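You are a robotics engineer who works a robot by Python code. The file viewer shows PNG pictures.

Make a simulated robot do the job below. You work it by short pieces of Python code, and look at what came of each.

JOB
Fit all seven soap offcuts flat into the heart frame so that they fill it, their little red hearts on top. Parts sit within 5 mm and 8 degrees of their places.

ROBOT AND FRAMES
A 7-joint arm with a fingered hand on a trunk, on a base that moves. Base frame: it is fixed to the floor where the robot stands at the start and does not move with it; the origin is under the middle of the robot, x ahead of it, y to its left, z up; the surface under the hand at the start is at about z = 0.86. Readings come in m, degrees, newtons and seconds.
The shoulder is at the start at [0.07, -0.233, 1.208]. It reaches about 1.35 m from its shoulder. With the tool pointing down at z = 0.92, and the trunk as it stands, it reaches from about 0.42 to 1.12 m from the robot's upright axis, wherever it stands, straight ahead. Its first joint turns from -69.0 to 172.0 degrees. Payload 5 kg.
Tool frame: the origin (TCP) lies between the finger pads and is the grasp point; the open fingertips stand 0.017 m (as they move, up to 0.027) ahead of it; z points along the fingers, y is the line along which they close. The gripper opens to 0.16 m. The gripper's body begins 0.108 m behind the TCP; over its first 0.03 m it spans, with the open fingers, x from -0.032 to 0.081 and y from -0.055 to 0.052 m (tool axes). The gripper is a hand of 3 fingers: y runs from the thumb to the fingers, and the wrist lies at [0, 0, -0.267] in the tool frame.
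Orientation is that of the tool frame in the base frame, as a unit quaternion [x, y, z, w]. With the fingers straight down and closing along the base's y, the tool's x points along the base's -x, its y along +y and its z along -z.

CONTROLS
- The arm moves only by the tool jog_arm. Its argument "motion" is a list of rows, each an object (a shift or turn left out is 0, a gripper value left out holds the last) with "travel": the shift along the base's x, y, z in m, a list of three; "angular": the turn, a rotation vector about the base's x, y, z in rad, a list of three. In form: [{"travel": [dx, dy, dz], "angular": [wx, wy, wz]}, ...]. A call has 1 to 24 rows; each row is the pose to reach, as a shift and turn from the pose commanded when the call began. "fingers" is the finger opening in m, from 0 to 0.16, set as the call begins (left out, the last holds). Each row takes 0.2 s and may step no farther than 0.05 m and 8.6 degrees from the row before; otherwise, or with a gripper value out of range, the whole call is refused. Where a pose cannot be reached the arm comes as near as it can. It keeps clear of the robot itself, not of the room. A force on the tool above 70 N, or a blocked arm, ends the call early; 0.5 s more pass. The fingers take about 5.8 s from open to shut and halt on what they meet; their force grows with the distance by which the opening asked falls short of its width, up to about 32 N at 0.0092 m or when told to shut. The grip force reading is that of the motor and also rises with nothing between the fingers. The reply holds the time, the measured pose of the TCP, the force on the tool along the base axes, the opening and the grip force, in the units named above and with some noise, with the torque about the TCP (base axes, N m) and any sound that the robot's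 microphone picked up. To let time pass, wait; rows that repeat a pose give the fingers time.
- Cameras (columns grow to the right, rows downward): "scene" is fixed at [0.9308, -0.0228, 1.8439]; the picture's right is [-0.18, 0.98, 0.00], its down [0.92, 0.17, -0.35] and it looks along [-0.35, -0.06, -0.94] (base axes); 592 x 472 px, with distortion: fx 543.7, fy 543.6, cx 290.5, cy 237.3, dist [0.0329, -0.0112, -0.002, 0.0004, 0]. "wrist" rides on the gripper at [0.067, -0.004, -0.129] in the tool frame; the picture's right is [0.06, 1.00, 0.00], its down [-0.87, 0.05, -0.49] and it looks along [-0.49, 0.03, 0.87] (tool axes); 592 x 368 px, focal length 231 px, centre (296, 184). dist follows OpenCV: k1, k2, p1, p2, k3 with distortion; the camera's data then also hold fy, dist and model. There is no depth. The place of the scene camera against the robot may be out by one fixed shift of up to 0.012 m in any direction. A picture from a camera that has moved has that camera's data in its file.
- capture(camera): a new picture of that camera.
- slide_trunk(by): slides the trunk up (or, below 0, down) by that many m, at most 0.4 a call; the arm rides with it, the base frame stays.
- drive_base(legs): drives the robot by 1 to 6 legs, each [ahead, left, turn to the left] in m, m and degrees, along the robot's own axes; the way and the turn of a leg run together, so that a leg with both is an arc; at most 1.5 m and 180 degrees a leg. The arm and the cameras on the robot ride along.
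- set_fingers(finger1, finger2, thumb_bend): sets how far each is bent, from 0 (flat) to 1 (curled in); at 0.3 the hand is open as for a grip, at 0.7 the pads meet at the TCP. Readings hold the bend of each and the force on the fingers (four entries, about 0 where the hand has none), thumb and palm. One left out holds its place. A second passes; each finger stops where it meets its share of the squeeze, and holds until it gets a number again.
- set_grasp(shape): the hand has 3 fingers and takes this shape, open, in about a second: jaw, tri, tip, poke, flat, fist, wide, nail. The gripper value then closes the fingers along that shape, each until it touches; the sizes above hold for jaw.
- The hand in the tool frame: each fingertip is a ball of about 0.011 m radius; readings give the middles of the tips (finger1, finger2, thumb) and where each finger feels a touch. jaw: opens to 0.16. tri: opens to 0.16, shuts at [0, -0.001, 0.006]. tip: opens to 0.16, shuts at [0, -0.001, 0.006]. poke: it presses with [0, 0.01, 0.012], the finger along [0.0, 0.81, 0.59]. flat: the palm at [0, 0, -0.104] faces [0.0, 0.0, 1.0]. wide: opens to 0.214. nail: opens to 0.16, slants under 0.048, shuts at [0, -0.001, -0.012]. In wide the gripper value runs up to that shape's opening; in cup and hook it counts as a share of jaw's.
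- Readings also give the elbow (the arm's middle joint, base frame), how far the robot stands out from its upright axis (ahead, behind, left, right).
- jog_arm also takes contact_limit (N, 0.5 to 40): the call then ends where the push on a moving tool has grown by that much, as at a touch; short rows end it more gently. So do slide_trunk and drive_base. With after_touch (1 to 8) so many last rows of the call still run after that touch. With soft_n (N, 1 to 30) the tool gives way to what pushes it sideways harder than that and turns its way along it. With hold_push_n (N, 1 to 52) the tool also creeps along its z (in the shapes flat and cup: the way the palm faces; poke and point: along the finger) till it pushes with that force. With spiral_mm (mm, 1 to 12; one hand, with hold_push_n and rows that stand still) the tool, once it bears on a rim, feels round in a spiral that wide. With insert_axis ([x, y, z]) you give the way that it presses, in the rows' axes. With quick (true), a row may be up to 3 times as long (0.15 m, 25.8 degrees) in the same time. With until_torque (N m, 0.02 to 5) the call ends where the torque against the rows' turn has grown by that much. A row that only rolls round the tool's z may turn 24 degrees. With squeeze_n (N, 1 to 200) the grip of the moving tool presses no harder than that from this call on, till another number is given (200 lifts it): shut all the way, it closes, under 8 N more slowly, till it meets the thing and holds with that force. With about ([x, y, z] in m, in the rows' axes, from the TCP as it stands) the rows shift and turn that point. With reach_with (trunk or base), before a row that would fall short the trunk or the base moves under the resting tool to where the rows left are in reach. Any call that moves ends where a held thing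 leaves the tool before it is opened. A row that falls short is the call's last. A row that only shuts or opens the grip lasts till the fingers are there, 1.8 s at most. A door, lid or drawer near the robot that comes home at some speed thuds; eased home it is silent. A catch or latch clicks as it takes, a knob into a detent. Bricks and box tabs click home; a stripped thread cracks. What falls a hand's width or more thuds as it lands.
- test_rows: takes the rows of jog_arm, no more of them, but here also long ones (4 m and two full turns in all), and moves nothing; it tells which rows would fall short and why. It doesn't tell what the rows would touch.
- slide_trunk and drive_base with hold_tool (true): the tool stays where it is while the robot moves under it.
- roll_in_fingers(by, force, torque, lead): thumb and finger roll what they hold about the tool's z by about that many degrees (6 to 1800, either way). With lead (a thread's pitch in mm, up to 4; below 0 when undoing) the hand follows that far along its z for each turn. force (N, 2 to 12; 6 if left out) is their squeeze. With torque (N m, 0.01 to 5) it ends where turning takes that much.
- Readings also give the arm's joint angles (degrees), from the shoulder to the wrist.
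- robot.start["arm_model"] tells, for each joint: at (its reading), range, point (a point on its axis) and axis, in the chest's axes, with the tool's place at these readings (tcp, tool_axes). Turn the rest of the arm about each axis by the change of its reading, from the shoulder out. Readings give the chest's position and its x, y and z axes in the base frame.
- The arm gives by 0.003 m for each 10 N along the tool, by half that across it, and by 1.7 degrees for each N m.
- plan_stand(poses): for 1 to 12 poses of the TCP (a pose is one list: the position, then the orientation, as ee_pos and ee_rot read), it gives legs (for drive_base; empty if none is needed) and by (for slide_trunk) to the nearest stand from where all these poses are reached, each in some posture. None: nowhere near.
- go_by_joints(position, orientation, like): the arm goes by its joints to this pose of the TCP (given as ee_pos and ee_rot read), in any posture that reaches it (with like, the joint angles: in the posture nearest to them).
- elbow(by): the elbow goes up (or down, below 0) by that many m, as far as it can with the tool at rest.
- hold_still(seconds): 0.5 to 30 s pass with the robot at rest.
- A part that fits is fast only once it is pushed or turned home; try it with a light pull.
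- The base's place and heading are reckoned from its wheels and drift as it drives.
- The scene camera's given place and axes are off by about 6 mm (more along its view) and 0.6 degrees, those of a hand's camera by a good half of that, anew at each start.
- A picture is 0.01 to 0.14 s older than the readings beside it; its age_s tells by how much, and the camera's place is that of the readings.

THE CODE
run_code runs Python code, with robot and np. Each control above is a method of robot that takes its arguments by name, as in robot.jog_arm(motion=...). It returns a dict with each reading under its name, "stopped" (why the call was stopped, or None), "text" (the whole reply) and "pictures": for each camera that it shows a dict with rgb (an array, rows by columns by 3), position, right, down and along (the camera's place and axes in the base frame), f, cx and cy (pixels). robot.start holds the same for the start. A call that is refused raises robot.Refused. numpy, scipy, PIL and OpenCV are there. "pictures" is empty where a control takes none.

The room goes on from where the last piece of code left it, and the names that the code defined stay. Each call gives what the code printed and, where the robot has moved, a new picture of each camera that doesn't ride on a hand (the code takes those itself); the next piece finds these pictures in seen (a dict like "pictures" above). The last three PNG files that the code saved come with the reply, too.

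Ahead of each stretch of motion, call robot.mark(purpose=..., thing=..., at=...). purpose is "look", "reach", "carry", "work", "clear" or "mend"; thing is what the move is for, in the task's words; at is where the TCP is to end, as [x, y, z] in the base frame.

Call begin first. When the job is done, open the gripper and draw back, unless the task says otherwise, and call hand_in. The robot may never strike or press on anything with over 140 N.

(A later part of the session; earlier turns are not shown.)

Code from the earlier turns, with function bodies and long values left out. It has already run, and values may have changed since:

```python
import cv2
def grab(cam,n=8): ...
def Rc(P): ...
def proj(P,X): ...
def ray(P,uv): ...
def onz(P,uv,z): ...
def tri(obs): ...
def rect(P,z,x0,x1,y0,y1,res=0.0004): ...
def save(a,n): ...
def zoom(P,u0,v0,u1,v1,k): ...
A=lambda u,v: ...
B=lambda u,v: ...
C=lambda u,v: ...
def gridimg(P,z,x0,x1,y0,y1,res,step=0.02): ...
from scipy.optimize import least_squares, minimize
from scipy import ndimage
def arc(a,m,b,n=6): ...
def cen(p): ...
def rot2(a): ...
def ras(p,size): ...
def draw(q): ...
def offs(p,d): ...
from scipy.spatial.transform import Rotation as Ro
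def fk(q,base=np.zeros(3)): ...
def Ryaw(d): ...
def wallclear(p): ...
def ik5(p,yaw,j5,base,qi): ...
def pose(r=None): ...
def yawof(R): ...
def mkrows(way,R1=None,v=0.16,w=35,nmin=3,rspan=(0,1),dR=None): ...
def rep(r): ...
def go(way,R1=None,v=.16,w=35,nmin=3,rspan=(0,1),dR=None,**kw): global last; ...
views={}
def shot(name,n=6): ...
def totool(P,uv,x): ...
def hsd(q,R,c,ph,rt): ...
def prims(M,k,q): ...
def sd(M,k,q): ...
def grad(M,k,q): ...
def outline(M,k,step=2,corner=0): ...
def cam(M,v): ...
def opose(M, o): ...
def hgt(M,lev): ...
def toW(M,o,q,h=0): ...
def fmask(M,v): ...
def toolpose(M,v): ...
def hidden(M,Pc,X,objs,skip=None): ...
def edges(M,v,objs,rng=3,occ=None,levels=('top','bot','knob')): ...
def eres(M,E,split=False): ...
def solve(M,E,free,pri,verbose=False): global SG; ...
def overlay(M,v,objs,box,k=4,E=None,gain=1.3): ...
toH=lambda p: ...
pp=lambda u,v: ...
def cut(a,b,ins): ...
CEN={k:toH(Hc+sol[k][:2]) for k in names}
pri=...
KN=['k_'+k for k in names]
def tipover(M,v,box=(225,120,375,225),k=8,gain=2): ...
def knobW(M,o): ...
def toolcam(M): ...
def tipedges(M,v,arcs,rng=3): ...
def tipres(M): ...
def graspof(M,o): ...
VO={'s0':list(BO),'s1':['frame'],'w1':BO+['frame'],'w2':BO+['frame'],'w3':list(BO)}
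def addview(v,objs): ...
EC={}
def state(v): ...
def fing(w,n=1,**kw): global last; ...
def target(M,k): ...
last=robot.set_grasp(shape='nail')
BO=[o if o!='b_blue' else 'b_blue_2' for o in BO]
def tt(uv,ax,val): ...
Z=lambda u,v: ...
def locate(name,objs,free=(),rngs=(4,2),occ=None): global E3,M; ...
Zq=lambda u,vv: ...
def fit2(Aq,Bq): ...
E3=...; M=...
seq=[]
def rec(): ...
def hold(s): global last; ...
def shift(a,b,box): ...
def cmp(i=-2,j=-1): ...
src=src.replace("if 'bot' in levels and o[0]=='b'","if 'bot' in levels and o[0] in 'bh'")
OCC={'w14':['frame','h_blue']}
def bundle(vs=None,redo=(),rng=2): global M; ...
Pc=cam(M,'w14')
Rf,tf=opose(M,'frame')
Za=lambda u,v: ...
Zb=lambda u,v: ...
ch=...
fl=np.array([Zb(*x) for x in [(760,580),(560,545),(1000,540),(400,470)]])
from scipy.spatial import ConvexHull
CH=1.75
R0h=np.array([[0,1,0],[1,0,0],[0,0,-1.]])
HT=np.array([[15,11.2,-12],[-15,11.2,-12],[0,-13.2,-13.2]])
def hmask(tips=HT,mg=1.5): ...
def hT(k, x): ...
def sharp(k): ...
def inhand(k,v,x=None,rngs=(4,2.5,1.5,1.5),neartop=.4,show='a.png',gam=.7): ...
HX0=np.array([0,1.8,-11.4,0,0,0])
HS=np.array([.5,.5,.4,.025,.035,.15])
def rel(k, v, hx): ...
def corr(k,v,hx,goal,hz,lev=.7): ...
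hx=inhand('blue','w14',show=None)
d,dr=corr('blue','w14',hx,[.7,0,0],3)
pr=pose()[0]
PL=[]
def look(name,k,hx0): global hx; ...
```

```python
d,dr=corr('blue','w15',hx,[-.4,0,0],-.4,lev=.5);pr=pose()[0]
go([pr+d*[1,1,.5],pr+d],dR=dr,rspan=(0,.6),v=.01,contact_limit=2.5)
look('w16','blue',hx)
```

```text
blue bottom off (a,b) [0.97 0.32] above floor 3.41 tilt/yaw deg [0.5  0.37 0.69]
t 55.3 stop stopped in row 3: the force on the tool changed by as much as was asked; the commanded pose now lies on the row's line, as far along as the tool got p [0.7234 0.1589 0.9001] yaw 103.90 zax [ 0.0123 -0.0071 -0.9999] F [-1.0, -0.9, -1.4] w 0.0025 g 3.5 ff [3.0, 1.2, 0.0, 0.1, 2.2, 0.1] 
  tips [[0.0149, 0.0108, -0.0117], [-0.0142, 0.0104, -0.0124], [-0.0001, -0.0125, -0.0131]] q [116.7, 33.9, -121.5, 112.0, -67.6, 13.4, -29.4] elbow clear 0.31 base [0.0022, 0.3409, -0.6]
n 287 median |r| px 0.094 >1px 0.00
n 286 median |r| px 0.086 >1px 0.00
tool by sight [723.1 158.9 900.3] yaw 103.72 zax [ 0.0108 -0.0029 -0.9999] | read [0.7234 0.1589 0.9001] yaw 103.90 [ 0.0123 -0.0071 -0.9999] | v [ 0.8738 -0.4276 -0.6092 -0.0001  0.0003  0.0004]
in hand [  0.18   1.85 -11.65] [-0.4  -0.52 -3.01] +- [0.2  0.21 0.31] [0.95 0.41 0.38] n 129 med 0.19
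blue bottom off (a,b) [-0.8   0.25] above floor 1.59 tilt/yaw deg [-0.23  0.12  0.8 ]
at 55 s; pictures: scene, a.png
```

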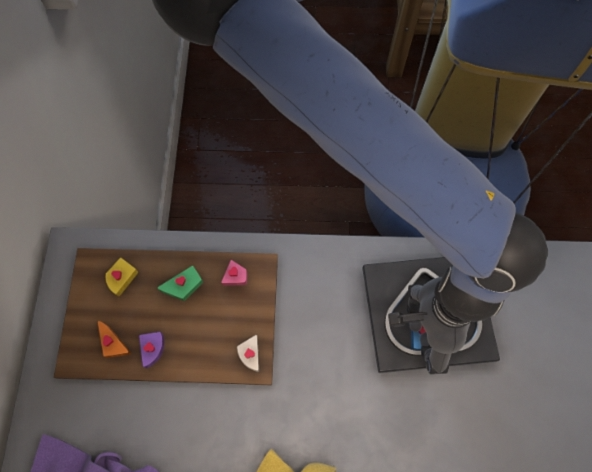

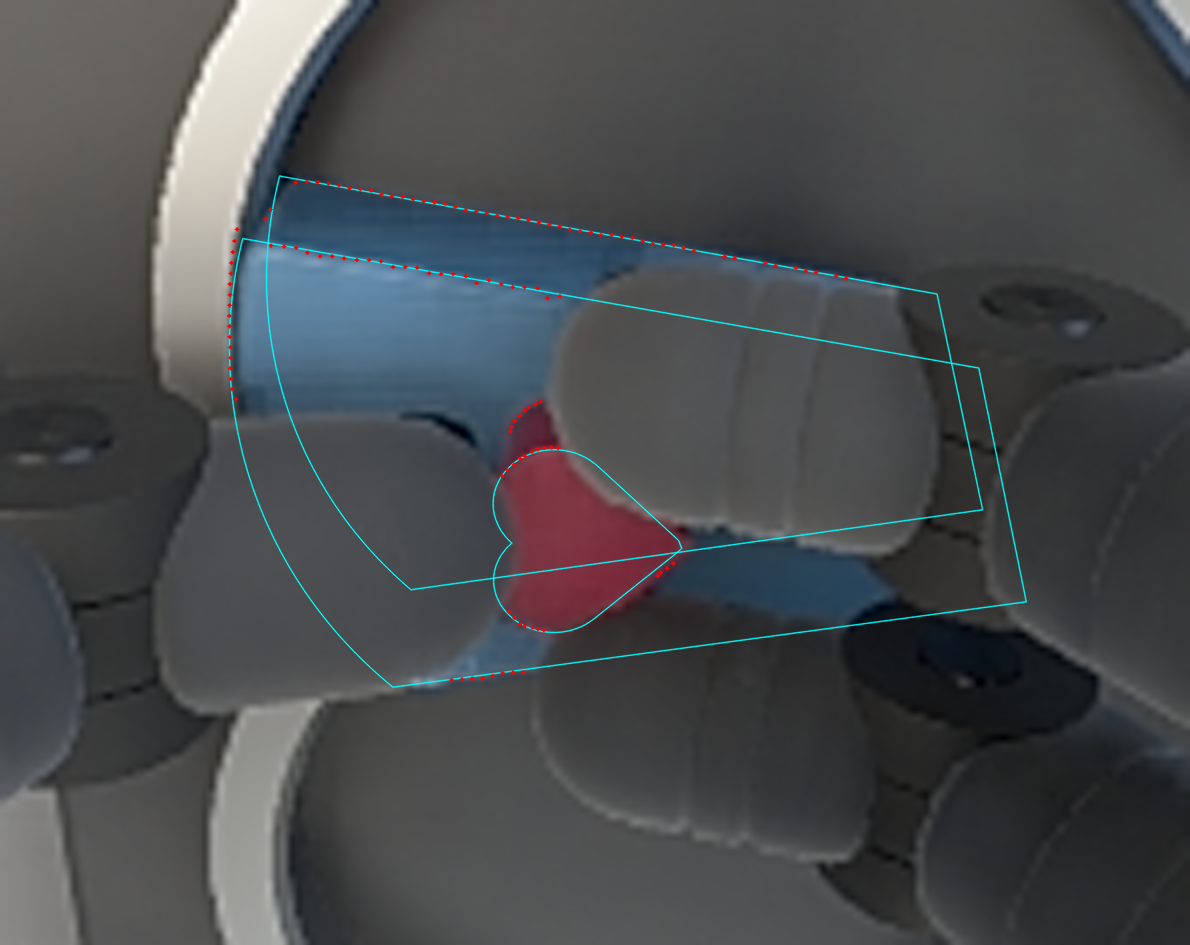

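```python
robot.mark(purpose='clear',thing='blue soap offcut',at=list(pose()[0]+[0,0,.045]))
fing(0.016)
go([pose()[0]+[0,0,.045]],v=.08)
M['p_blue']=np.r_[toW(M,'frame',CEN['blue'])[:2],M['frame'][2]];PL=['p_blue']
locate('w17',['frame']+PL,free=PL,rngs=(3,2))
views['s3']=grab('scene',8)
bundle()
def placed():
    out={}
    for o in PL:
        k=o.split('_')[1];out[k]=np.r_[(M[o][:2]-M['frame'][:2])@rot2(M['frame'][2])-CEN[k],np.degrees(M[o][2]-M['frame'][2])];print('  placed',k,out[k].round(2))
    return out
placed()
save(overlay(M,'w17',['frame']+PL,(200,50,430,250),5,EC['w17'],1.3),'a.png')
```

```text
t 56.5 stop None p [0.7235 0.1592 0.9003] yaw 103.90 zax [ 0.0135 -0.0055 -0.9999] F [-0.8, 0.8, -0.4] w 0.0151 g 0.0 ff [0.1, 0.0, 0.0, 0.1, 0.0, 0.0] 
  tips [[0.015, 0.0188, -0.0126], [-0.0154, 0.018, -0.0126], [-0.0003, -0.0205, -0.0127]] q [116.7, 33.9, -121.4, 112.0, -67.5, 13.4, -29.4] elbow clear 0.31 base [0.0022, 0.3409, -0.5]
  touch None
t 57.7 stop None p [0.7232 0.1597 0.9435] yaw 103.90 zax [ 0.0135 -0.0055 -0.9999] F [-0.1, 0.2, -0.5] w 0.0153 g 0.0 ff [0.0, 0.1, 0.0, 0.0, 0.1, 0.1] 
  tips [[0.015, 0.0188, -0.0126], [-0.0154, 0.018, -0.0126], [-0.0003, -0.0205, -0.0127]] q [119.5, 34.3, -119.7, 111.9, -70.1, 16.7, -29.8] elbow clear 0.31 base [0.0022, 0.3409, -0.5]
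n 385 median |r| px 0.082 >1px 0.01
n 387 median |r| px 0.079 >1px 0.00
tool by sight [723.6 159.  944.7] yaw 103.66 zax [ 0.0103 -0.0033 -0.9999] | read [0.7232 0.1597 0.9435] yaw 103.90 [ 0.0135 -0.0055 -0.9999] | v [ 1.1813  0.48   -1.0125 -0.001  -0.      0.0015]
n 5597 median |r| px 0.062 >1px 0.00
  z [887.3069 893.0919 901.3551] [0.619 0.592 0.769]
  cw [ 3.3029  1.7027 -1.3521 -0.0018  0.0016  0.0005] [0.262 0.244 0.427 0.001 0.001 0.001]
  heart [46.0486 31.0727  0.7871  8.6354] [0.087 0.077 0.001 0.274]
  wall [6.7046] [0.042]
  gap [2.6366 0.715 ] [0.129 0.076]
  h [18.7282 10.328  12.    ] [  0.08    0.206 100.   ]
  knob [5.0993 3.6336 0.7995] [0.085 0.1   0.002]
  bias [0.0187 0.0726] [0.03  0.029]
  frame [700.1498 175.5205   3.4186] [0.357 0.431 0.001]
  tilt [-0.0007 -0.0009] [0.001 0.001]
  placed blue [ 0.19 -0.22  0.04]
at 58 s; pictures: scene, a.png
```

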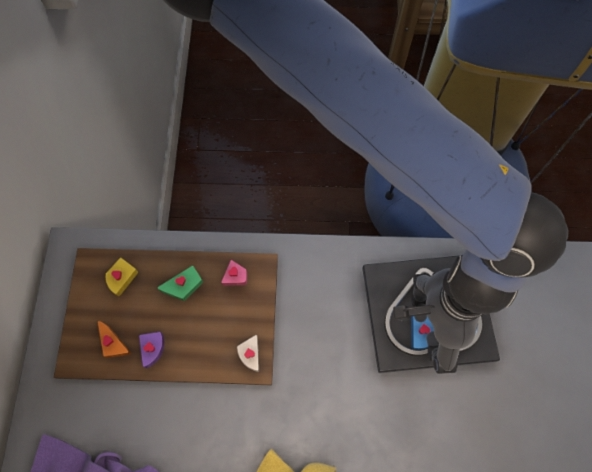

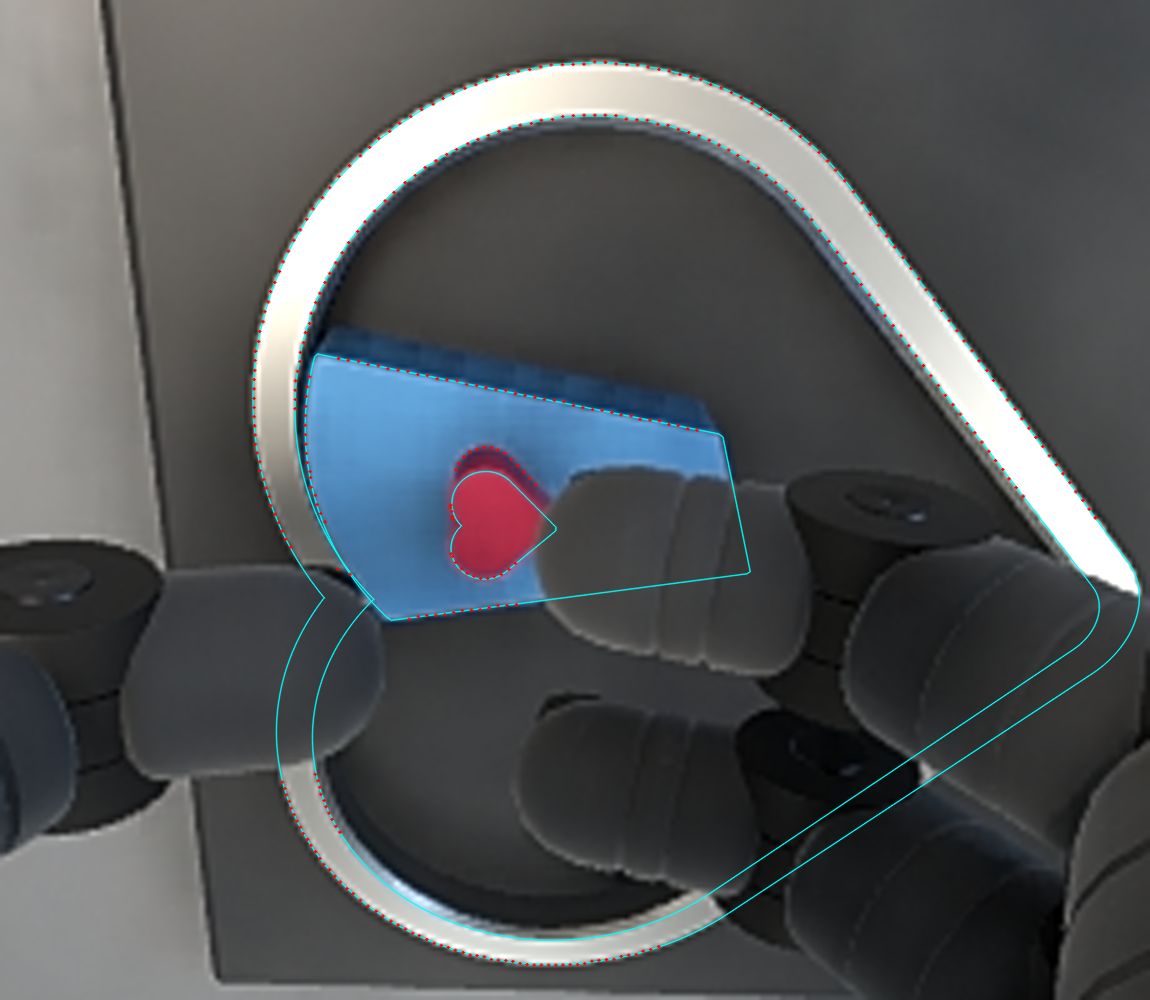

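```python
def upd(): M['h'][2]=M['z'][1]-(M['z'][2]-M['h'][0])
upd()
BO=[o for o in BO if 'blue' not in o]
def approach(k,vprev,vn,sn):
    p,R=state(vprev);off=pose()[0]-p;g,yw=graspof(M,'b_'+k)
    robot.mark(purpose='reach',thing=k+' soap offcut',at=list(g+[0,0,-.001]))
    u=(p-g)*[1,1,0];u/=np.linalg.norm(u)
    go([g+off+u*.05+[0,0,.058],g+off+[0,0,.04]],dR=(Ryaw(yw)*R.inv()).as_rotvec(),v=.2,w=40)
    locate(vn,BO)
    views[sn]=grab('scene',10);VO[sn]=['frame']+PL
    bundle();upd();placed()
    save(overlay(M,vn,BO,(100,20,500,270),3.5,EC[vn],1.3),'a.png')
approach('white','w17','w18','s4')
```

```text
tool by sight [723.9 159.3 944.4] yaw 103.71 zax [ 0.0109 -0.0035 -0.9999] | read [0.7232 0.1597 0.9435] yaw 103.90 [ 0.0135 -0.0055 -0.9999] | v [ 0.7648  0.5833 -0.6472 -0.0006  0.      0.0006]
Traceback (most recent call last):
  File "code39", line 14, in <module>
    approach('white','w17','w18','s4')
    ~~~~~~~~^^^^^^^^^^^^^^^^^^^^^^^^^^
  File "code39", line 9, in approach
    go([g+off+u*.05+[0,0,.058],g+off+[0,0,.04]],dR=(Ryaw(yw)*R.inv()).as_rotvec(),v=.2,w=40)
    ~~^^^^^^^^^^^^^^^^^^^^^^^^^^^^^^^^^^^^^^^^^^^^^^^^^^^^^^^^^^^^^^^^^^^^^^^^^^^^^^^^^^^^^^
  File "code10", line 31, in go
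    last=robot.jog_arm(motion=mkrows(way,R1,v,w,nmin,rspan,dR),**kw);rep(last);return last
Refused: row 5 steps farther than a row can; nothing moved
at 58 s; pictures: scene
```

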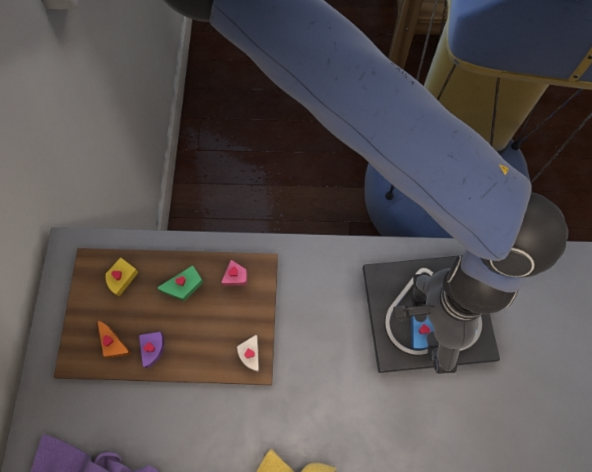

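```python
def go(way,R1=None,v=.16,w=35,nmin=3,rspan=(0,1),dR=None,**kw):
    global last
    while True:
        rows=mkrows(way,R1,v,w,nmin,rspan,dR)
        st=np.linalg.norm(np.diff([[0,0,0]]+[r['travel'] for r in rows],axis=0),axis=1).max()
        if st<.048 or len(rows)==24: break
        nmin=len(rows)+1
    last=robot.jog_arm(motion=rows,**kw);rep(last);return last
approach('white','w17','w18','s4')
```

```text
tool by sight [723.9 159.3 944.4] yaw 103.71 zax [ 0.0109 -0.0035 -0.9999] | read [0.7232 0.1597 0.9435] yaw 103.90 [ 0.0135 -0.0055 -0.9999] | v [ 0.7648  0.5833 -0.6472 -0.0006  0.      0.0006]
t 60.3 stop None p [ 0.8135 -0.1276  0.9273] yaw 113.67 zax [ 0.0045 -0.0077 -1.    ] F [0.0, 1.1, 0.0] w 0.0153 g 0.0 ff [0.1, 0.0, 0.0, 0.0, 0.0, 0.1] 
  tips [[0.015, 0.0188, -0.0126], [-0.0154, 0.018, -0.0126], [-0.0003, -0.0205, -0.0127]] q [122.3, 46.8, -133.3, 92.1, -70.9, 20.1, -73.5] elbow clear 0.22 base [0.0022, 0.3409, -0.6]
n 271 median |r| px 0.085 >1px 0.00
n 268 median |r| px 0.084 >1px 0.00
tool by sight [ 814.6 -127.8  927.3] yaw 113.55 zax [-0.0016 -0.0036 -1.    ] | read [ 0.8135 -0.1276  0.9273] yaw 113.67 [ 0.0045 -0.0077 -1.    ] | v [-0.3828 -0.3425  0.6098 -0.0006  0.0002 -0.0011]
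n 6198 median |r| px 0.061 >1px 0.00
  z [887.4645 893.1839 901.4295] [0.581 0.566 0.697]
  cw [ 3.3073  1.6812 -1.4032 -0.0019  0.0015  0.0004] [0.241 0.235 0.416 0.001 0.001 0.001]
  heart [46.0393 31.0645  0.7873  8.6767] [0.08  0.07  0.001 0.261]
  wall [6.6809] [0.039]
  gap [2.7322 0.7228] [0.118 0.063]
  h [18.7602 10.3195 10.465 ] [  0.073   0.187 100.   ]
  knob [5.1237 3.6228 0.7994] [0.079 0.094 0.002]
  bias [0.0371 0.0925] [0.028 0.026]
  frame [700.1853 175.4169   3.4186] [0.352 0.414 0.001]
  tilt [-0.0009 -0.0008] [0.001 0.001]
  placed blue [ 0.12 -0.3  -0.  ]
at 60 s; pictures: scene, a.png
```

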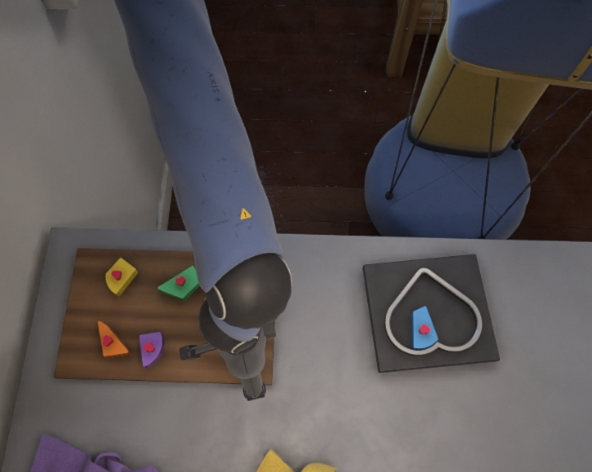

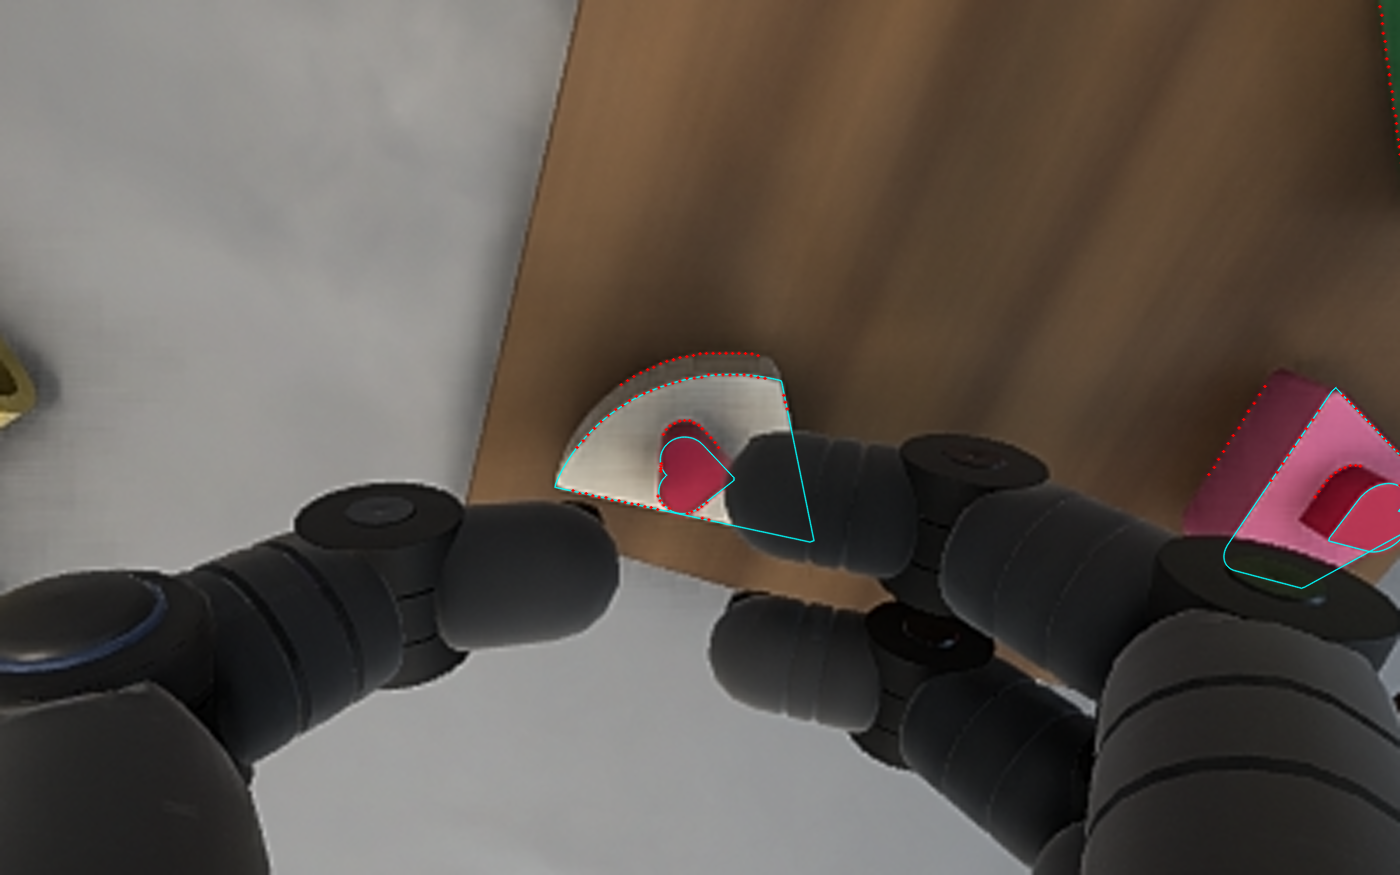

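```python
def graspof(M,o):
    k=o.split('_')[1];return toW(M,o,M['k_'+k][:2]-[2.0,0])/1000,(np.degrees(M[o][2])-90+120)%360-120
def pick(k,v):
    global BO,hx
    p,R=state(v);g,yw=graspof(M,'b_'+k);d=g+[0,0,-.0025]-p;pr=pose()[0];print('d',d)
    go([pr+d*[1,1,.5],pr+d],dR=(Ryaw(yw)*R.inv()).as_rotvec()*[.7,.7,1],rspan=(0,.6),v=.025,contact_limit=2.5)
    print(last.get('touch'))
    p,R=locate(v+'a',BO);e=(p-g)*1000;print('grasp error',e.round(1))
    if np.hypot(*e[:2])>2.2 or e[2]>1.2:
        save(overlay(M,v+'a',BO,(200,110,400,250),6,E3),'a.png');return False
    return shut(k,v)
def shut(k,v):
    global BO,hx
    fing(0.0,squeeze_n=3,hold_push_n=3);shot(v+'b');hx=inhand(k,v+'b',show='b.png')
    BO=[o for o in BO if k not in o]
    robot.mark(purpose='carry',thing=k+' soap offcut',at=list(target(M,k)+[0,0,.007]))
    go([pose()[0]+[0,0,.01]],v=.025);print(last.get('touch'))
    shot(v+'c');hx=inhand(k,v+'c',hx);return True
pick('white','w18')
```

```text
tool by sight [ 814.5 -127.9  927.6] yaw 113.52 zax [-0.0013 -0.0038 -1.    ] | read [ 0.8135 -0.1276  0.9273] yaw 113.67 [ 0.0045 -0.0077 -1.    ] | v [-0.2417 -0.2687  0.3723 -0.0003 -0.0003 -0.0007]
d [-0.00044679 -0.00034085 -0.04240659]
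t 63.3 stop stopped in row 11: the force on the tool changed by as much as was asked; the commanded pose now lies on the row's line, as far along as the tool got p [ 0.8132 -0.1286  0.8858] yaw 113.67 zax [-0.0022 -0.0033 -1.    ] F [0.0, -0.2, -0.4] w 0.0157 g 0.0 ff [0.0, 0.0, 0.0, 0.0, 0.0, 0.0] 
  tips [[0.0147, 0.0176, -0.0119], [-0.0154, 0.018, -0.0126], [-0.0003, -0.0205, -0.0127]] q [117.4, 48.1, -129.9, 91.7, -70.8, 16.8, -73.9] elbow clear 0.20 base [0.0022, 0.3409, -0.5]
None
n 168 median |r| px 0.069 >1px 0.01
n 168 median |r| px 0.079 >1px 0.00
tool by sight [ 814.1 -127.7  886.6] yaw 113.58 zax [-0.003  -0.0029 -1.    ] | read [ 0.8132 -0.1286  0.8858] yaw 113.67 [-0.0022 -0.0033 -1.    ] | v [-0.3022  0.8271  0.8155  0.0007 -0.0006  0.0002]
grasp error [-0.   0.6 -1. ]
t 64.6 stop None p [ 0.8136 -0.1288  0.8853] yaw 113.67 zax [-0.0022 -0.0033 -1.    ] F [0.0, -0.2, 2.1] w 0.0034 g 3.3 ff [1.9, 1.9, 0.0, 0.1, 2.2, 0.0] 
  tips [[0.015, 0.0119, -0.0119], [-0.0152, 0.0095, -0.0124], [0.0008, -0.0137, -0.0137]] q [117.3, 48.1, -129.9, 91.6, -70.8, 16.8, -73.9] elbow clear 0.21 base [0.0022, 0.3409, -0.6]
  touch [[0.011, 0.0075, -0.0075], [-0.0112, 0.0078, -0.0074], [0.0002, -0.0056, -0.0104]]
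in hand [  0.12   1.8  -11.45] [0.32 0.48 0.68] +- [0.26 0.24 0.36] [0.84 0.61 0.62] n 93 med 0.11
t 65.7 stop None p [ 0.8137 -0.1279  0.8957] yaw 113.67 zax [-0.0022 -0.0033 -1.    ] F [0.2, 0.5, -0.2] w 0.003 g 2.6 ff [1.1, 0.8, 0.0, 0.1, 1.4, 0.1] 
  tips [[0.015, 0.0119, -0.0119], [-0.0147, 0.0107, -0.012], [0.0008, -0.0137, -0.0137]] q [117.9, 48.1, -129.6, 91.7, -71.6, 17.1, -74.1] elbow clear 0.21 base [0.0022, 0.3409, -0.5]
[[0.0081, 0.0051, -0.0098], [-0.0065, 0.0042, -0.0108], [-0.0003, -0.0048, -0.0107]]
in hand [  0.24   1.72 -11.39] [ 0.49  1.38 -0.42] +- [0.25 0.25 0.36] [0.8 0.6 0.5] n 101 med 0.10
at 66 s; pictures: scene, b.png, a.png
```

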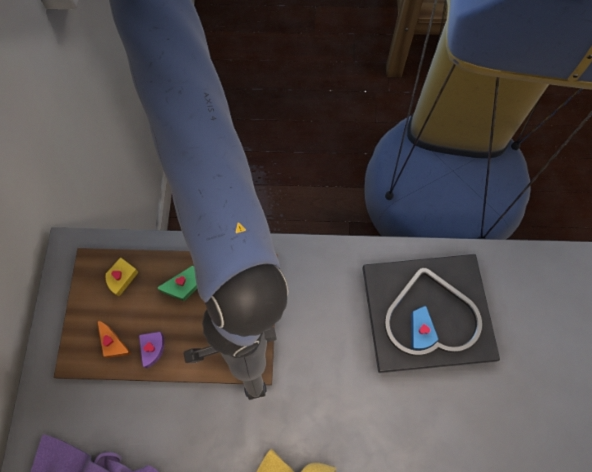

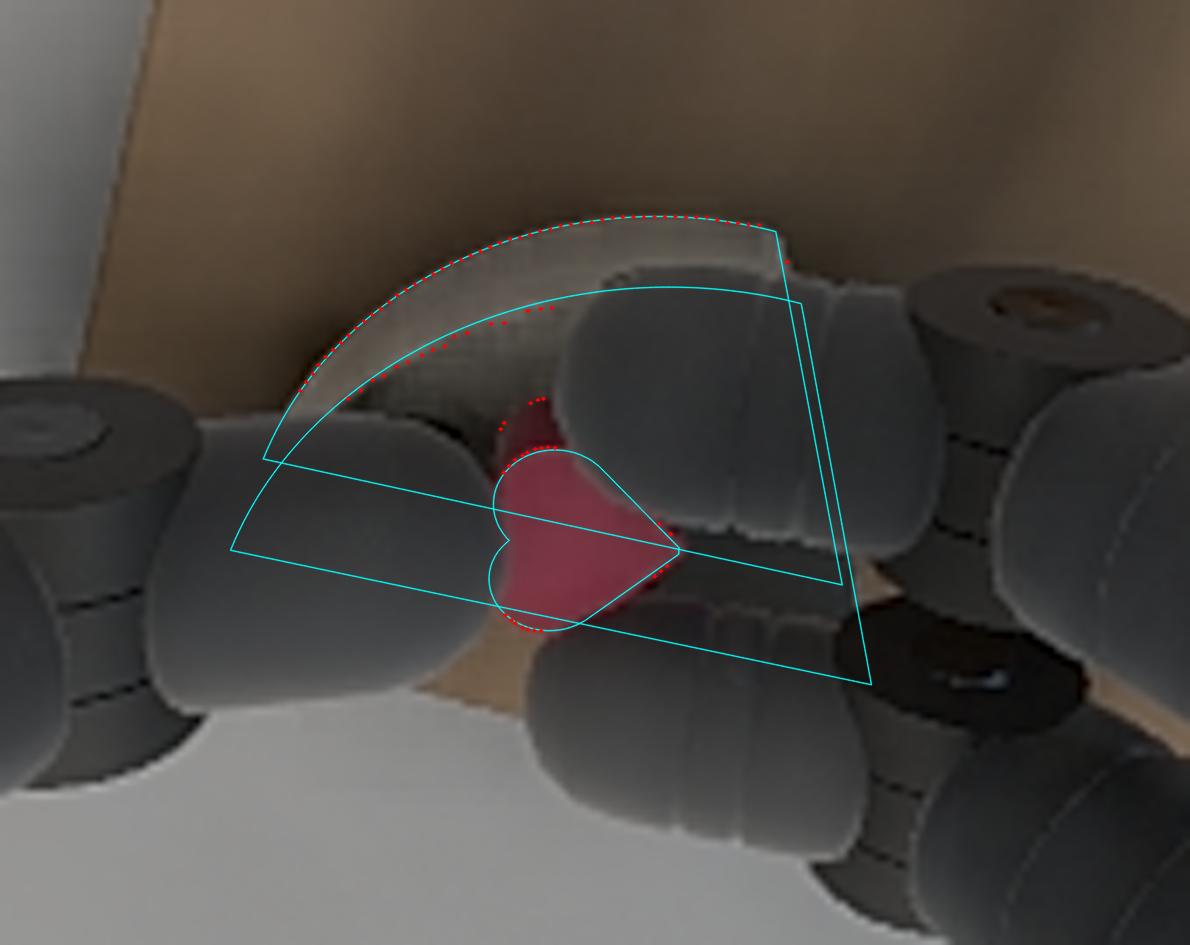

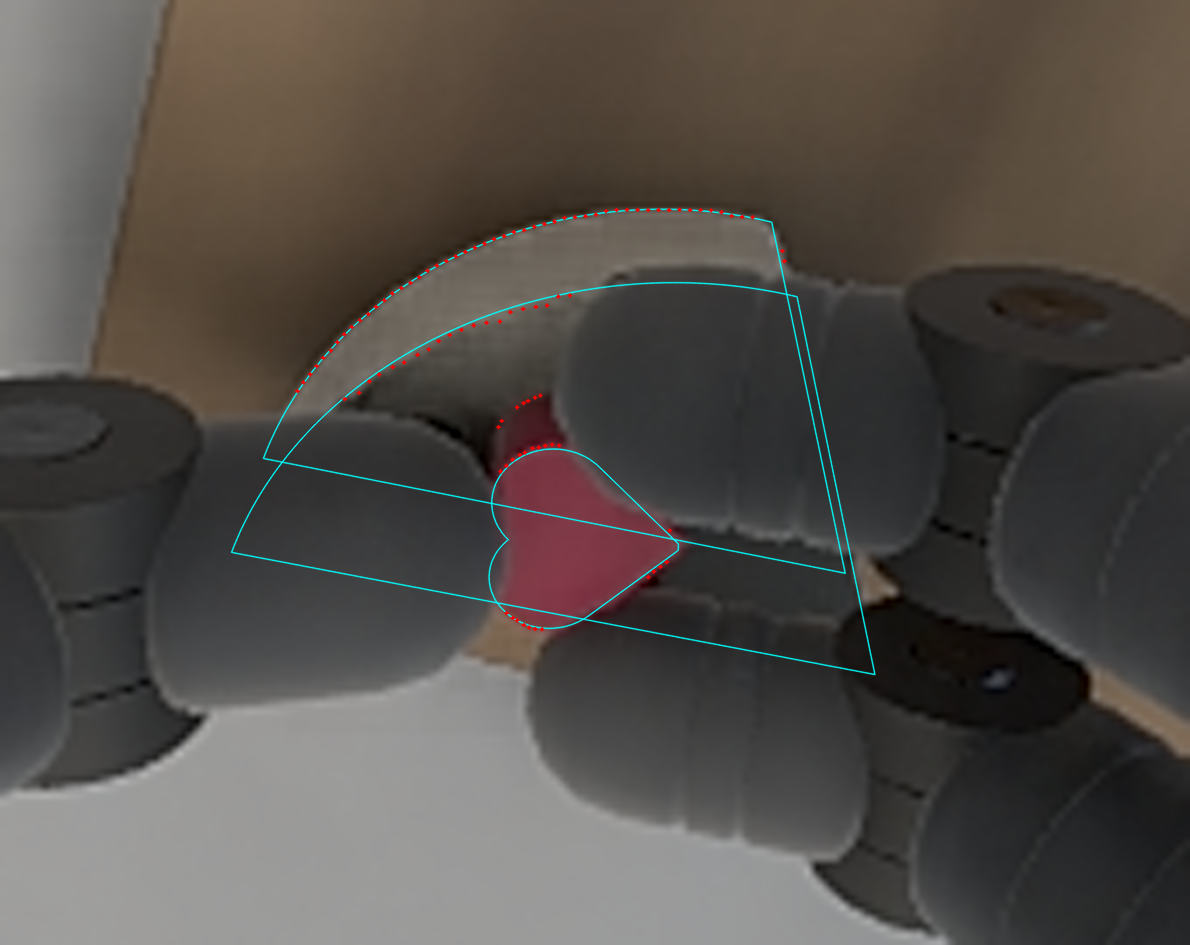

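```python
def clear(k,goal,others):
    q=(sharp(k)-CEN[k])@rot2(np.radians(goal[2])).T+CEN[k]+goal[:2];out={'wall':sd(M,'fin',q).min()-CH}
    for j,g in others.items():
        if j==k: continue
        a=sd(M,j,(q-CEN[j]-g[:2])@rot2(np.radians(g[2]))+CEN[j]).min()
        qj=(sharp(j)-CEN[j])@rot2(np.radians(g[2])).T+CEN[j]+g[:2]
        b=sd(M,k,(qj-CEN[k]-goal[:2])@rot2(np.radians(goal[2]))+CEN[k]).min()
        if min(a,b)<8: out[j]=min(a,b)
    return {a:round(float(b),2) for a,b in out.items()}
pl=placed()
for gl in ([0,0,0],[2,-.3,0],[2,-.7,0],[3,-.9,0],[-.5,0,0]): print(gl,clear('white',np.array(gl),pl))
def hoverpose(k,hx,goal,hz,lev=.5):
    R,t=hT(k,hx*[1,1,1,lev,lev,1]);Rf,tf=opose(M,'frame');Rw=Rf@Ro.from_euler('z',goal[2],degrees=True).as_matrix();Rt=Rw@R.T
    R,t=hT(k,hx);cb=R@np.r_[CEN[k],-M['h'][0]]+t
    return (Rf@np.r_[CEN[k]+goal[:2],hz-M['h'][2]]+tf-Rt@cb)/1000,Ro.from_matrix(Rt)
def setheld(k,hz): M['h_'+k]=np.r_[toW(M,'frame',CEN[k])[:2],M['frame'][2],M['z'][2]+hz,0,0]
RB=views['w18']['R'].inv()*toolpose(M,'w18')[1]
RB=Ro.concatenate([views[v]['R'].inv()*toolpose(M,v)[1] for v in ('w14','w15','w16','w17')]).mean();print(RB.as_rotvec())
t,Rt=hoverpose('white',hx,np.array([2,-.5,0]),23);p=pose()[0];L=lambda u,z:np.r_[(p+(t-p)*u)[:2],z];print(t)
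go([L(.1,.90),L(.45,.903),L(.7,.924),t],Rt*RB.inv(),v=.06);print(last.get('touch'))
setheld('white',23);look('w19','white',hx)
save(overlay(M,'w19',['frame']+PL,(200,50,430,290),4,EC['w19'],1.3),'b.png')
```

```text
placed blue [ 0.12 -0.3  -0.  ]
[0, 0, 0] {'wall': 0.98, 'blue': 1.72}
[2, -0.3, 0] {'wall': 0.86, 'blue': 1.76}
[2, -0.7, 0] {'wall': 1.25, 'blue': 1.37}
[3, -0.9, 0] {'wall': 1.2, 'blue': 1.34}
[-0.5, 0, 0] {'wall': 0.51, 'blue': 1.64}
[-0.00210115 -0.00369116  0.00187266]
[0.72557823 0.12705989 0.9232272 ]
t 70.9 stop None p [0.7246 0.1278 0.9227] yaw 105.53 zax [ 0.0017  0.0088 -1.    ] F [-0.3, 0.2, -0.2] w 0.0029 g 2.7 ff [1.1, 0.9, 0.0, 0.0, 1.6, 0.0] 
  tips [[0.015, 0.0119, -0.0119], [-0.0147, 0.0107, -0.012], [0.0008, -0.0137, -0.0137]] q [116.6, 38.1, -118.3, 111.3, -71.8, 15.0, -35.4] elbow clear 0.27 base [0.0022, 0.3409, -0.5]
[[0.008, 0.0051, -0.011], [-0.0082, 0.0047, -0.0109], [-0.0002, -0.0027, -0.0106]]
n 265 median |r| px 0.072 >1px 0.00
n 266 median |r| px 0.074 >1px 0.00
tool by sight [725.8 126.7 924.2] yaw 105.38 zax [-0.0023  0.0094 -1.    ] | read [0.7246 0.1278 0.9227] yaw 105.53 [ 0.0017  0.0088 -1.    ] | v [ 0.4691  0.5667 -0.6838  0.0004  0.0013 -0.0009]
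in hand [  0.35   1.67 -11.37] [-0.03  0.12  0.13] +- [0.25 0.26 0.37] [0.84 0.59 0.62] n 100 med 0.11
white bottom off (a,b) [ 2.06 -0.63] above floor 23.93 tilt/yaw deg [-0.5  -0.04 -0.62]
at 71 s; pictures: scene, a.png, b.png
```

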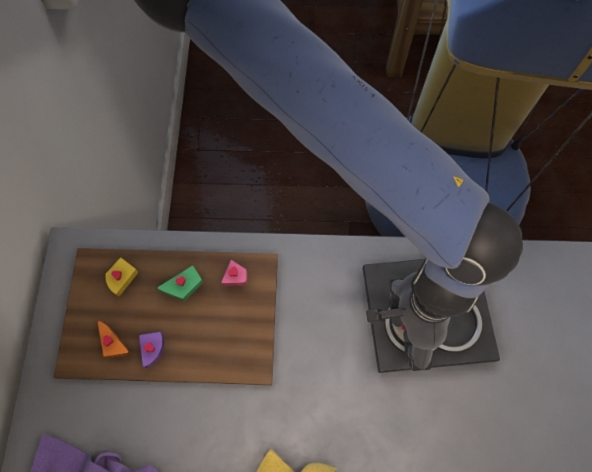

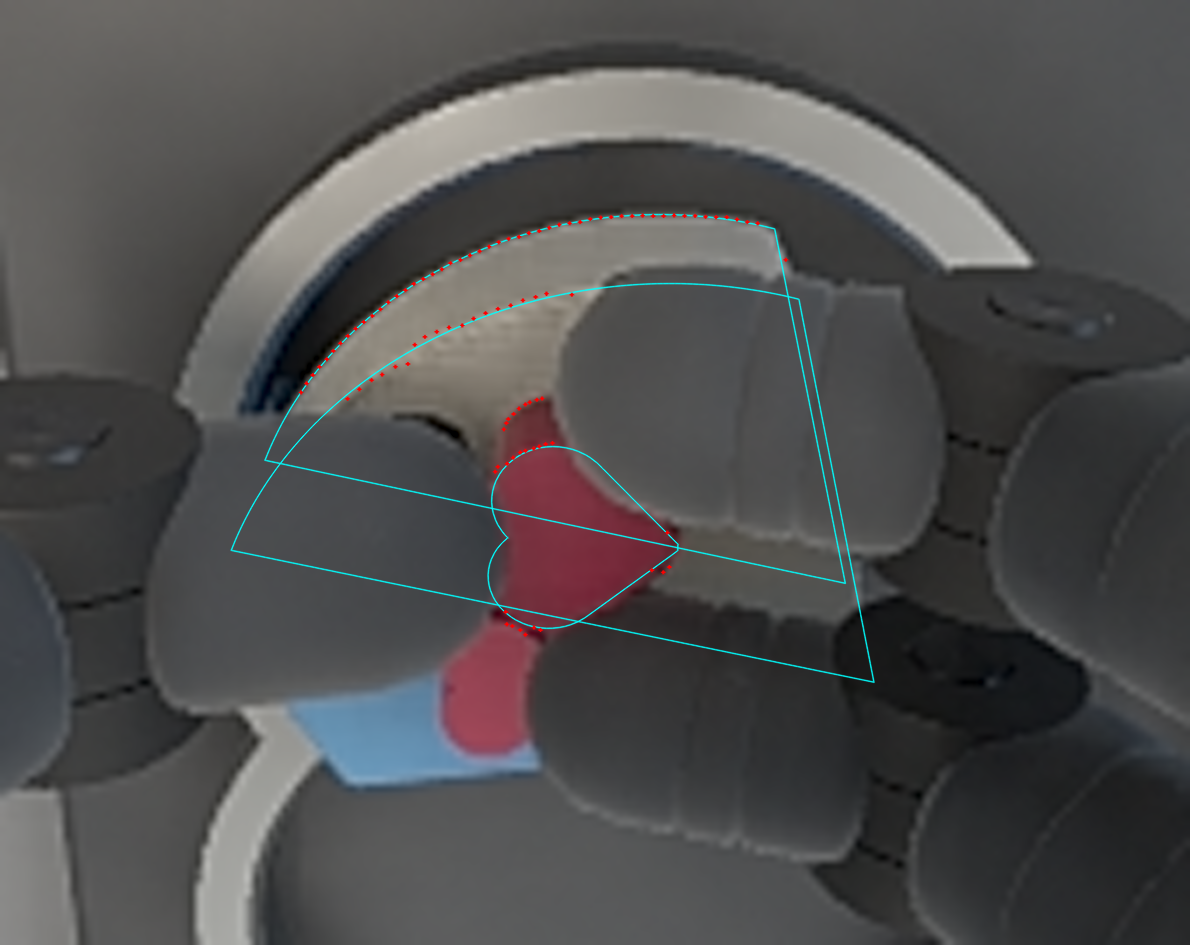

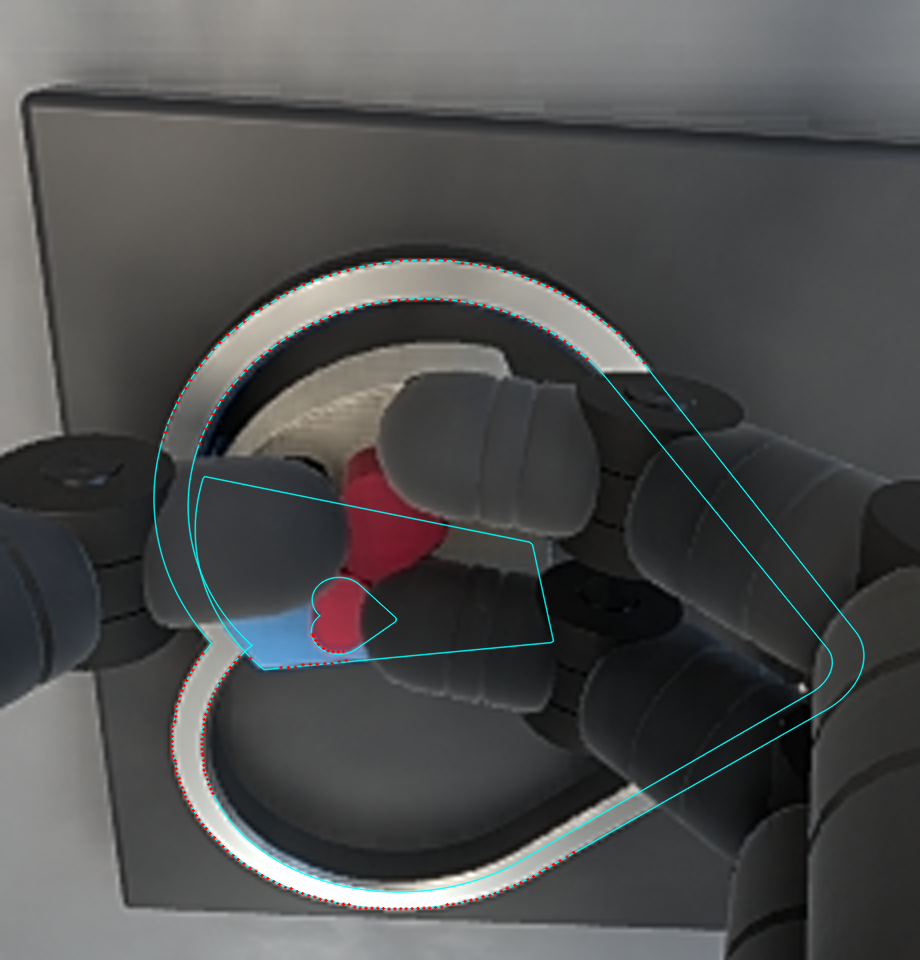

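```python
def lower(k,v,vn,goal,hz,sp=.02,lev=.5,f=.25,cl=2.5):
    d,dr=corr(k,v,hx,np.array(goal,float),hz,lev);pr=pose()[0]
    go([pr+d*[1,1,f],pr+d*[1,1,(1+f)/2],pr+d],dR=dr,rspan=(0,min(1,f+.15)),v=sp,contact_limit=cl);print(last.get('touch'))
    setheld(k,max(hz,0));look(vn,k,hx)
lower('white','w19','w20',[1.8,-.3,0],4)
```

```text
white bottom off (a,b) [ 2.06 -0.63] above floor 23.93 tilt/yaw deg [-0.5  -0.04 -0.62]
t 72.6 stop None p [0.7252 0.1256 0.9041] yaw 106.10 zax [ 0. -0. -1.] F [-0.4, -0.4, -1.0] w 0.0029 g 3.2 ff [1.0, 0.9, 0.0, 0.0, 1.5, 0.1] 
  tips [[0.015, 0.0119, -0.0119], [-0.0147, 0.0107, -0.012], [0.0008, -0.0137, -0.0137]] q [115.6, 37.6, -119.6, 111.3, -70.5, 13.6, -35.7] elbow clear 0.28 base [0.0022, 0.3409, -0.6]
[[0.0081, 0.0051, -0.0114], [-0.0083, 0.0054, -0.0113], [0.0002, -0.0026, -0.0111]]
n 250 median |r| px 0.085 >1px 0.01
n 270 median |r| px 0.085 >1px 0.02
tool by sight [725.7 126.1 903.7] yaw 105.99 zax [-0.0016  0.0011 -1.    ] | read [0.7252 0.1256 0.9041] yaw 106.10 [ 0. -0. -1.] | v [ 0.2963  1.7247 -1.2066  0.001   0.0003  0.0004]
in hand [  0.4    1.63 -11.42] [-0.37  0.57 -0.81] +- [0.25 0.27 0.37] [0.84 0.62 0.53] n 102 med 0.36
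white bottom off (a,b) [2.39 0.46] above floor 3.52 tilt/yaw deg [ 0.42 -0.47  0.93]
at 73 s; pictures: scene, a.png
```

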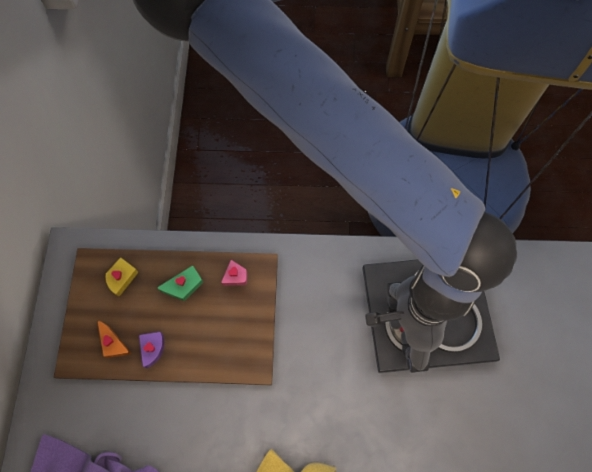

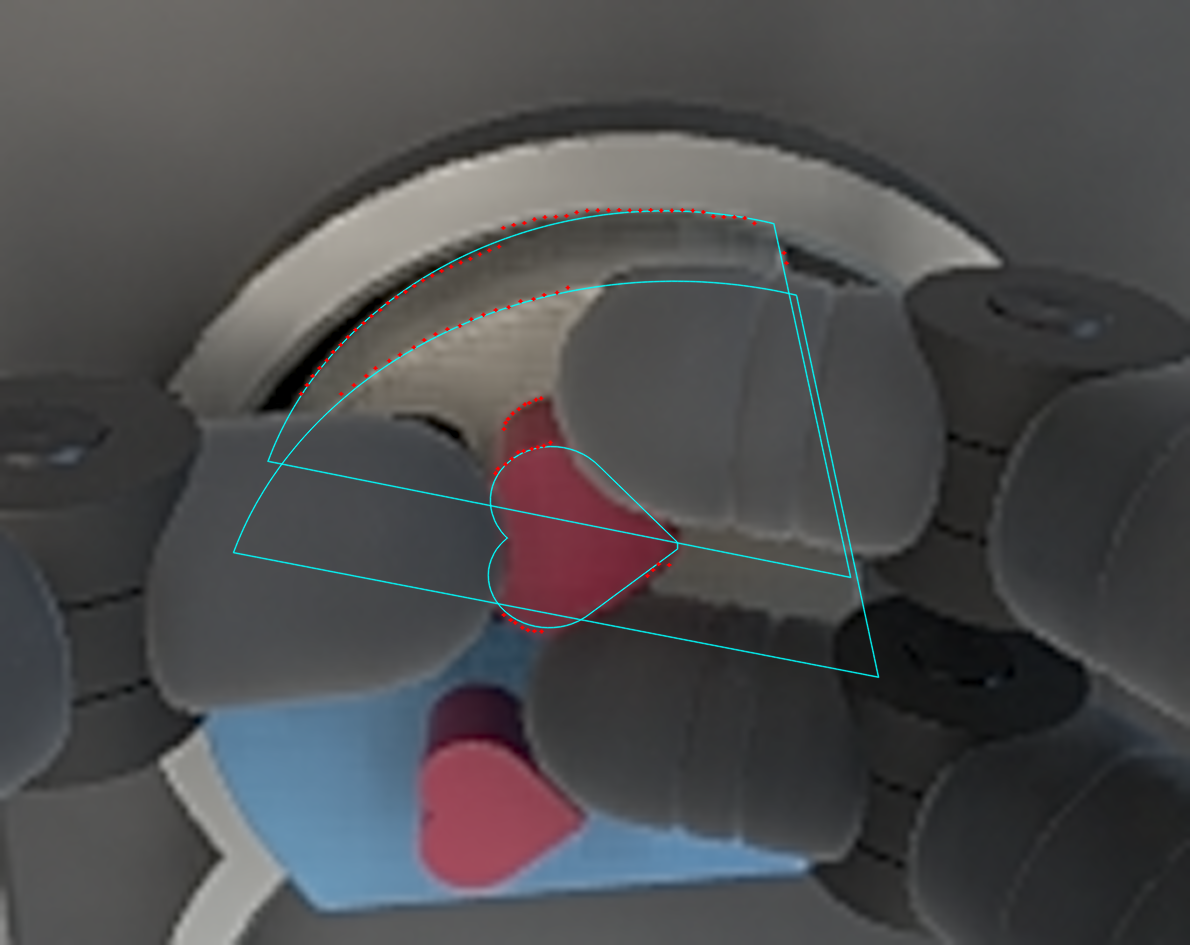

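```python
hx=inhand('white','w19',show=None)
def look(name,k,hx0,keep=False):
    global hx
    locate(name,['frame']+PL,rngs=(3,2),occ=['frame','h_'+k]+PL);OCC[name]=['frame','h_'+k]+PL
    h2=inhand(k,name,hx0)
    if not keep: hx=h2
    out=rel(k,name,hx)
    VO[name]=['frame'];EC[name]=edges(M,name,VO[name],2,OCC[name]);return out
def lower(k,v,vn,goal,hz,sp=.02,lev=.5,f=.25,cl=2.5,keep=True):
    d,dr=corr(k,v,hx,np.array(goal,float),hz,lev);pr=pose()[0]
    go([pr+d*[1,1,f],pr+d*[1,1,(1+f)/2],pr+d],dR=dr,rspan=(0,min(1,f+.15)),v=sp,contact_limit=cl);print(last.get('touch'))
    setheld(k,max(hz,0));return look(vn,k,hx,keep)
def release(k,vn,wd=.016):
    global PL
    robot.mark(purpose='clear',thing=k+' soap offcut',at=list(pose()[0]+[0,0,.045]))
    fing(wd)
    go([pose()[0]+[0,0,.045]],v=.08)
    new=[]
    for o in PL: o2='p_%s_%s'%(o.split('_')[1],vn);M[o2]=M[o].copy();new.append(o2)
    o2='p_%s_%s'%(k,vn);M[o2]=np.r_[toW(M,'frame',CEN[k])[:2],M['frame'][2]];PL=new+[o2]
    for o in PL: pri[o]=(M[o].copy(),np.array([1,1,.03]))
    locate(vn,['frame']+PL,free=PL,rngs=(3,2));placed()
    save(overlay(M,vn,['frame']+PL,(170,10,430,270),4,E3,1.3),'b.png')
cb,rv,_=lower('white','w20','w21',[-.3,0,0],-.2,sp=.01,lev=0,f=.6)
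if cb[2]+M['h'][2]<1.2: release('white','w22')
```

```text
in hand [  0.35   1.66 -11.37] [-0.02  0.1   0.11] +- [0.25 0.26 0.37] [0.83 0.57 0.62] n 100 med 0.11
white bottom off (a,b) [2.29 0.13] above floor 3.43 tilt/yaw deg [-0.04 -0.13  0.  ]
t 73.6 stop None p [0.7283 0.1271 0.9001] yaw 106.10 zax [ 0. -0. -1.] F [0.2, 0.4, -0.2] w 0.0029 g 3.4 ff [1.2, 1.0, 0.0, 0.1, 1.6, 0.0] 
  tips [[0.015, 0.0119, -0.0119], [-0.0149, 0.0101, -0.0128], [0.0008, -0.0137, -0.0137]] q [115.2, 37.3, -119.6, 110.8, -70.3, 13.4, -35.8] elbow clear 0.28 base [0.0022, 0.3409, -0.6]
[[0.0086, 0.0055, -0.0097], [-0.0075, 0.0049, -0.0112], [0.001, -0.0028, -0.0109]]
n 252 median |r| px 0.079 >1px 0.01
n 261 median |r| px 0.077 >1px 0.02
tool by sight [728.8 127.6 899.9] yaw 106.00 zax [-0.0027  0.0008 -1.    ] | read [0.7283 0.1271 0.9001] yaw 106.10 [ 0. -0. -1.] | v [ 0.1083  1.2154 -0.7746  0.0011  0.      0.0004]
in hand [  0.31   1.61 -11.42] [ 0.29 -0.96  1.21] +- [0.26 0.27 0.37] [1.21 0.7  1.14] n 97 med 0.31
white bottom off (a,b) [-1.09 -0.48] above floor -0.38 tilt/yaw deg [-0.05 -0.19  0.01]
t 74.7 stop None p [0.7283 0.1271 0.9004] yaw 106.10 zax [ 0.0028  0.0004 -1.    ] F [-1.0, 0.2, 0.0] w 0.0145 g 0.0 ff [0.1, 0.1, 0.0, 0.1, 0.0, 0.0] 
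  tips [[0.015, 0.0176, -0.0119], [-0.0152, 0.0172, -0.012], [0.0007, -0.0188, -0.0128]] q [115.2, 37.3, -119.6, 110.8, -70.3, 13.4, -35.8] elbow clear 0.28 base [0.0022, 0.3409, -0.5]
  touch None
t 75.9 stop None p [0.7272 0.1269 0.9444] yaw 106.10 zax [ 0.0008  0.0044 -1.    ] F [0.0, -0.5, -0.4] w 0.0145 g 0.1 ff [0.1, 0.1, 0.1, 0.0, 0.1, 0.1] 
  tips [[0.015, 0.0176, -0.0119], [-0.0152, 0.0172, -0.012], [0.0007, -0.0188, -0.0128]] q [118.0, 37.9, -117.8, 111.0, -72.9, 16.5, -36.3] elbow clear 0.28 base [0.0022, 0.3409, -0.5]
n 396 median |r| px 0.087 >1px 0.03
n 394 median |r| px 0.085 >1px 0.02
tool by sight [728.3 126.9 945.2] yaw 106.03 zax [ 0.001   0.0046 -1.    ] | read [0.7272 0.1269 0.9444] yaw 106.10 [ 0.0008  0.0044 -1.    ] | v [ 0.1955  0.5928  0.3543 -0.0004  0.0001  0.001 ]
  placed blue [-0.02 -0.26  0.56]
  placed white [-0.86 -0.25  0.22]
at 76 s; pictures: scene, a.png, b.png
```

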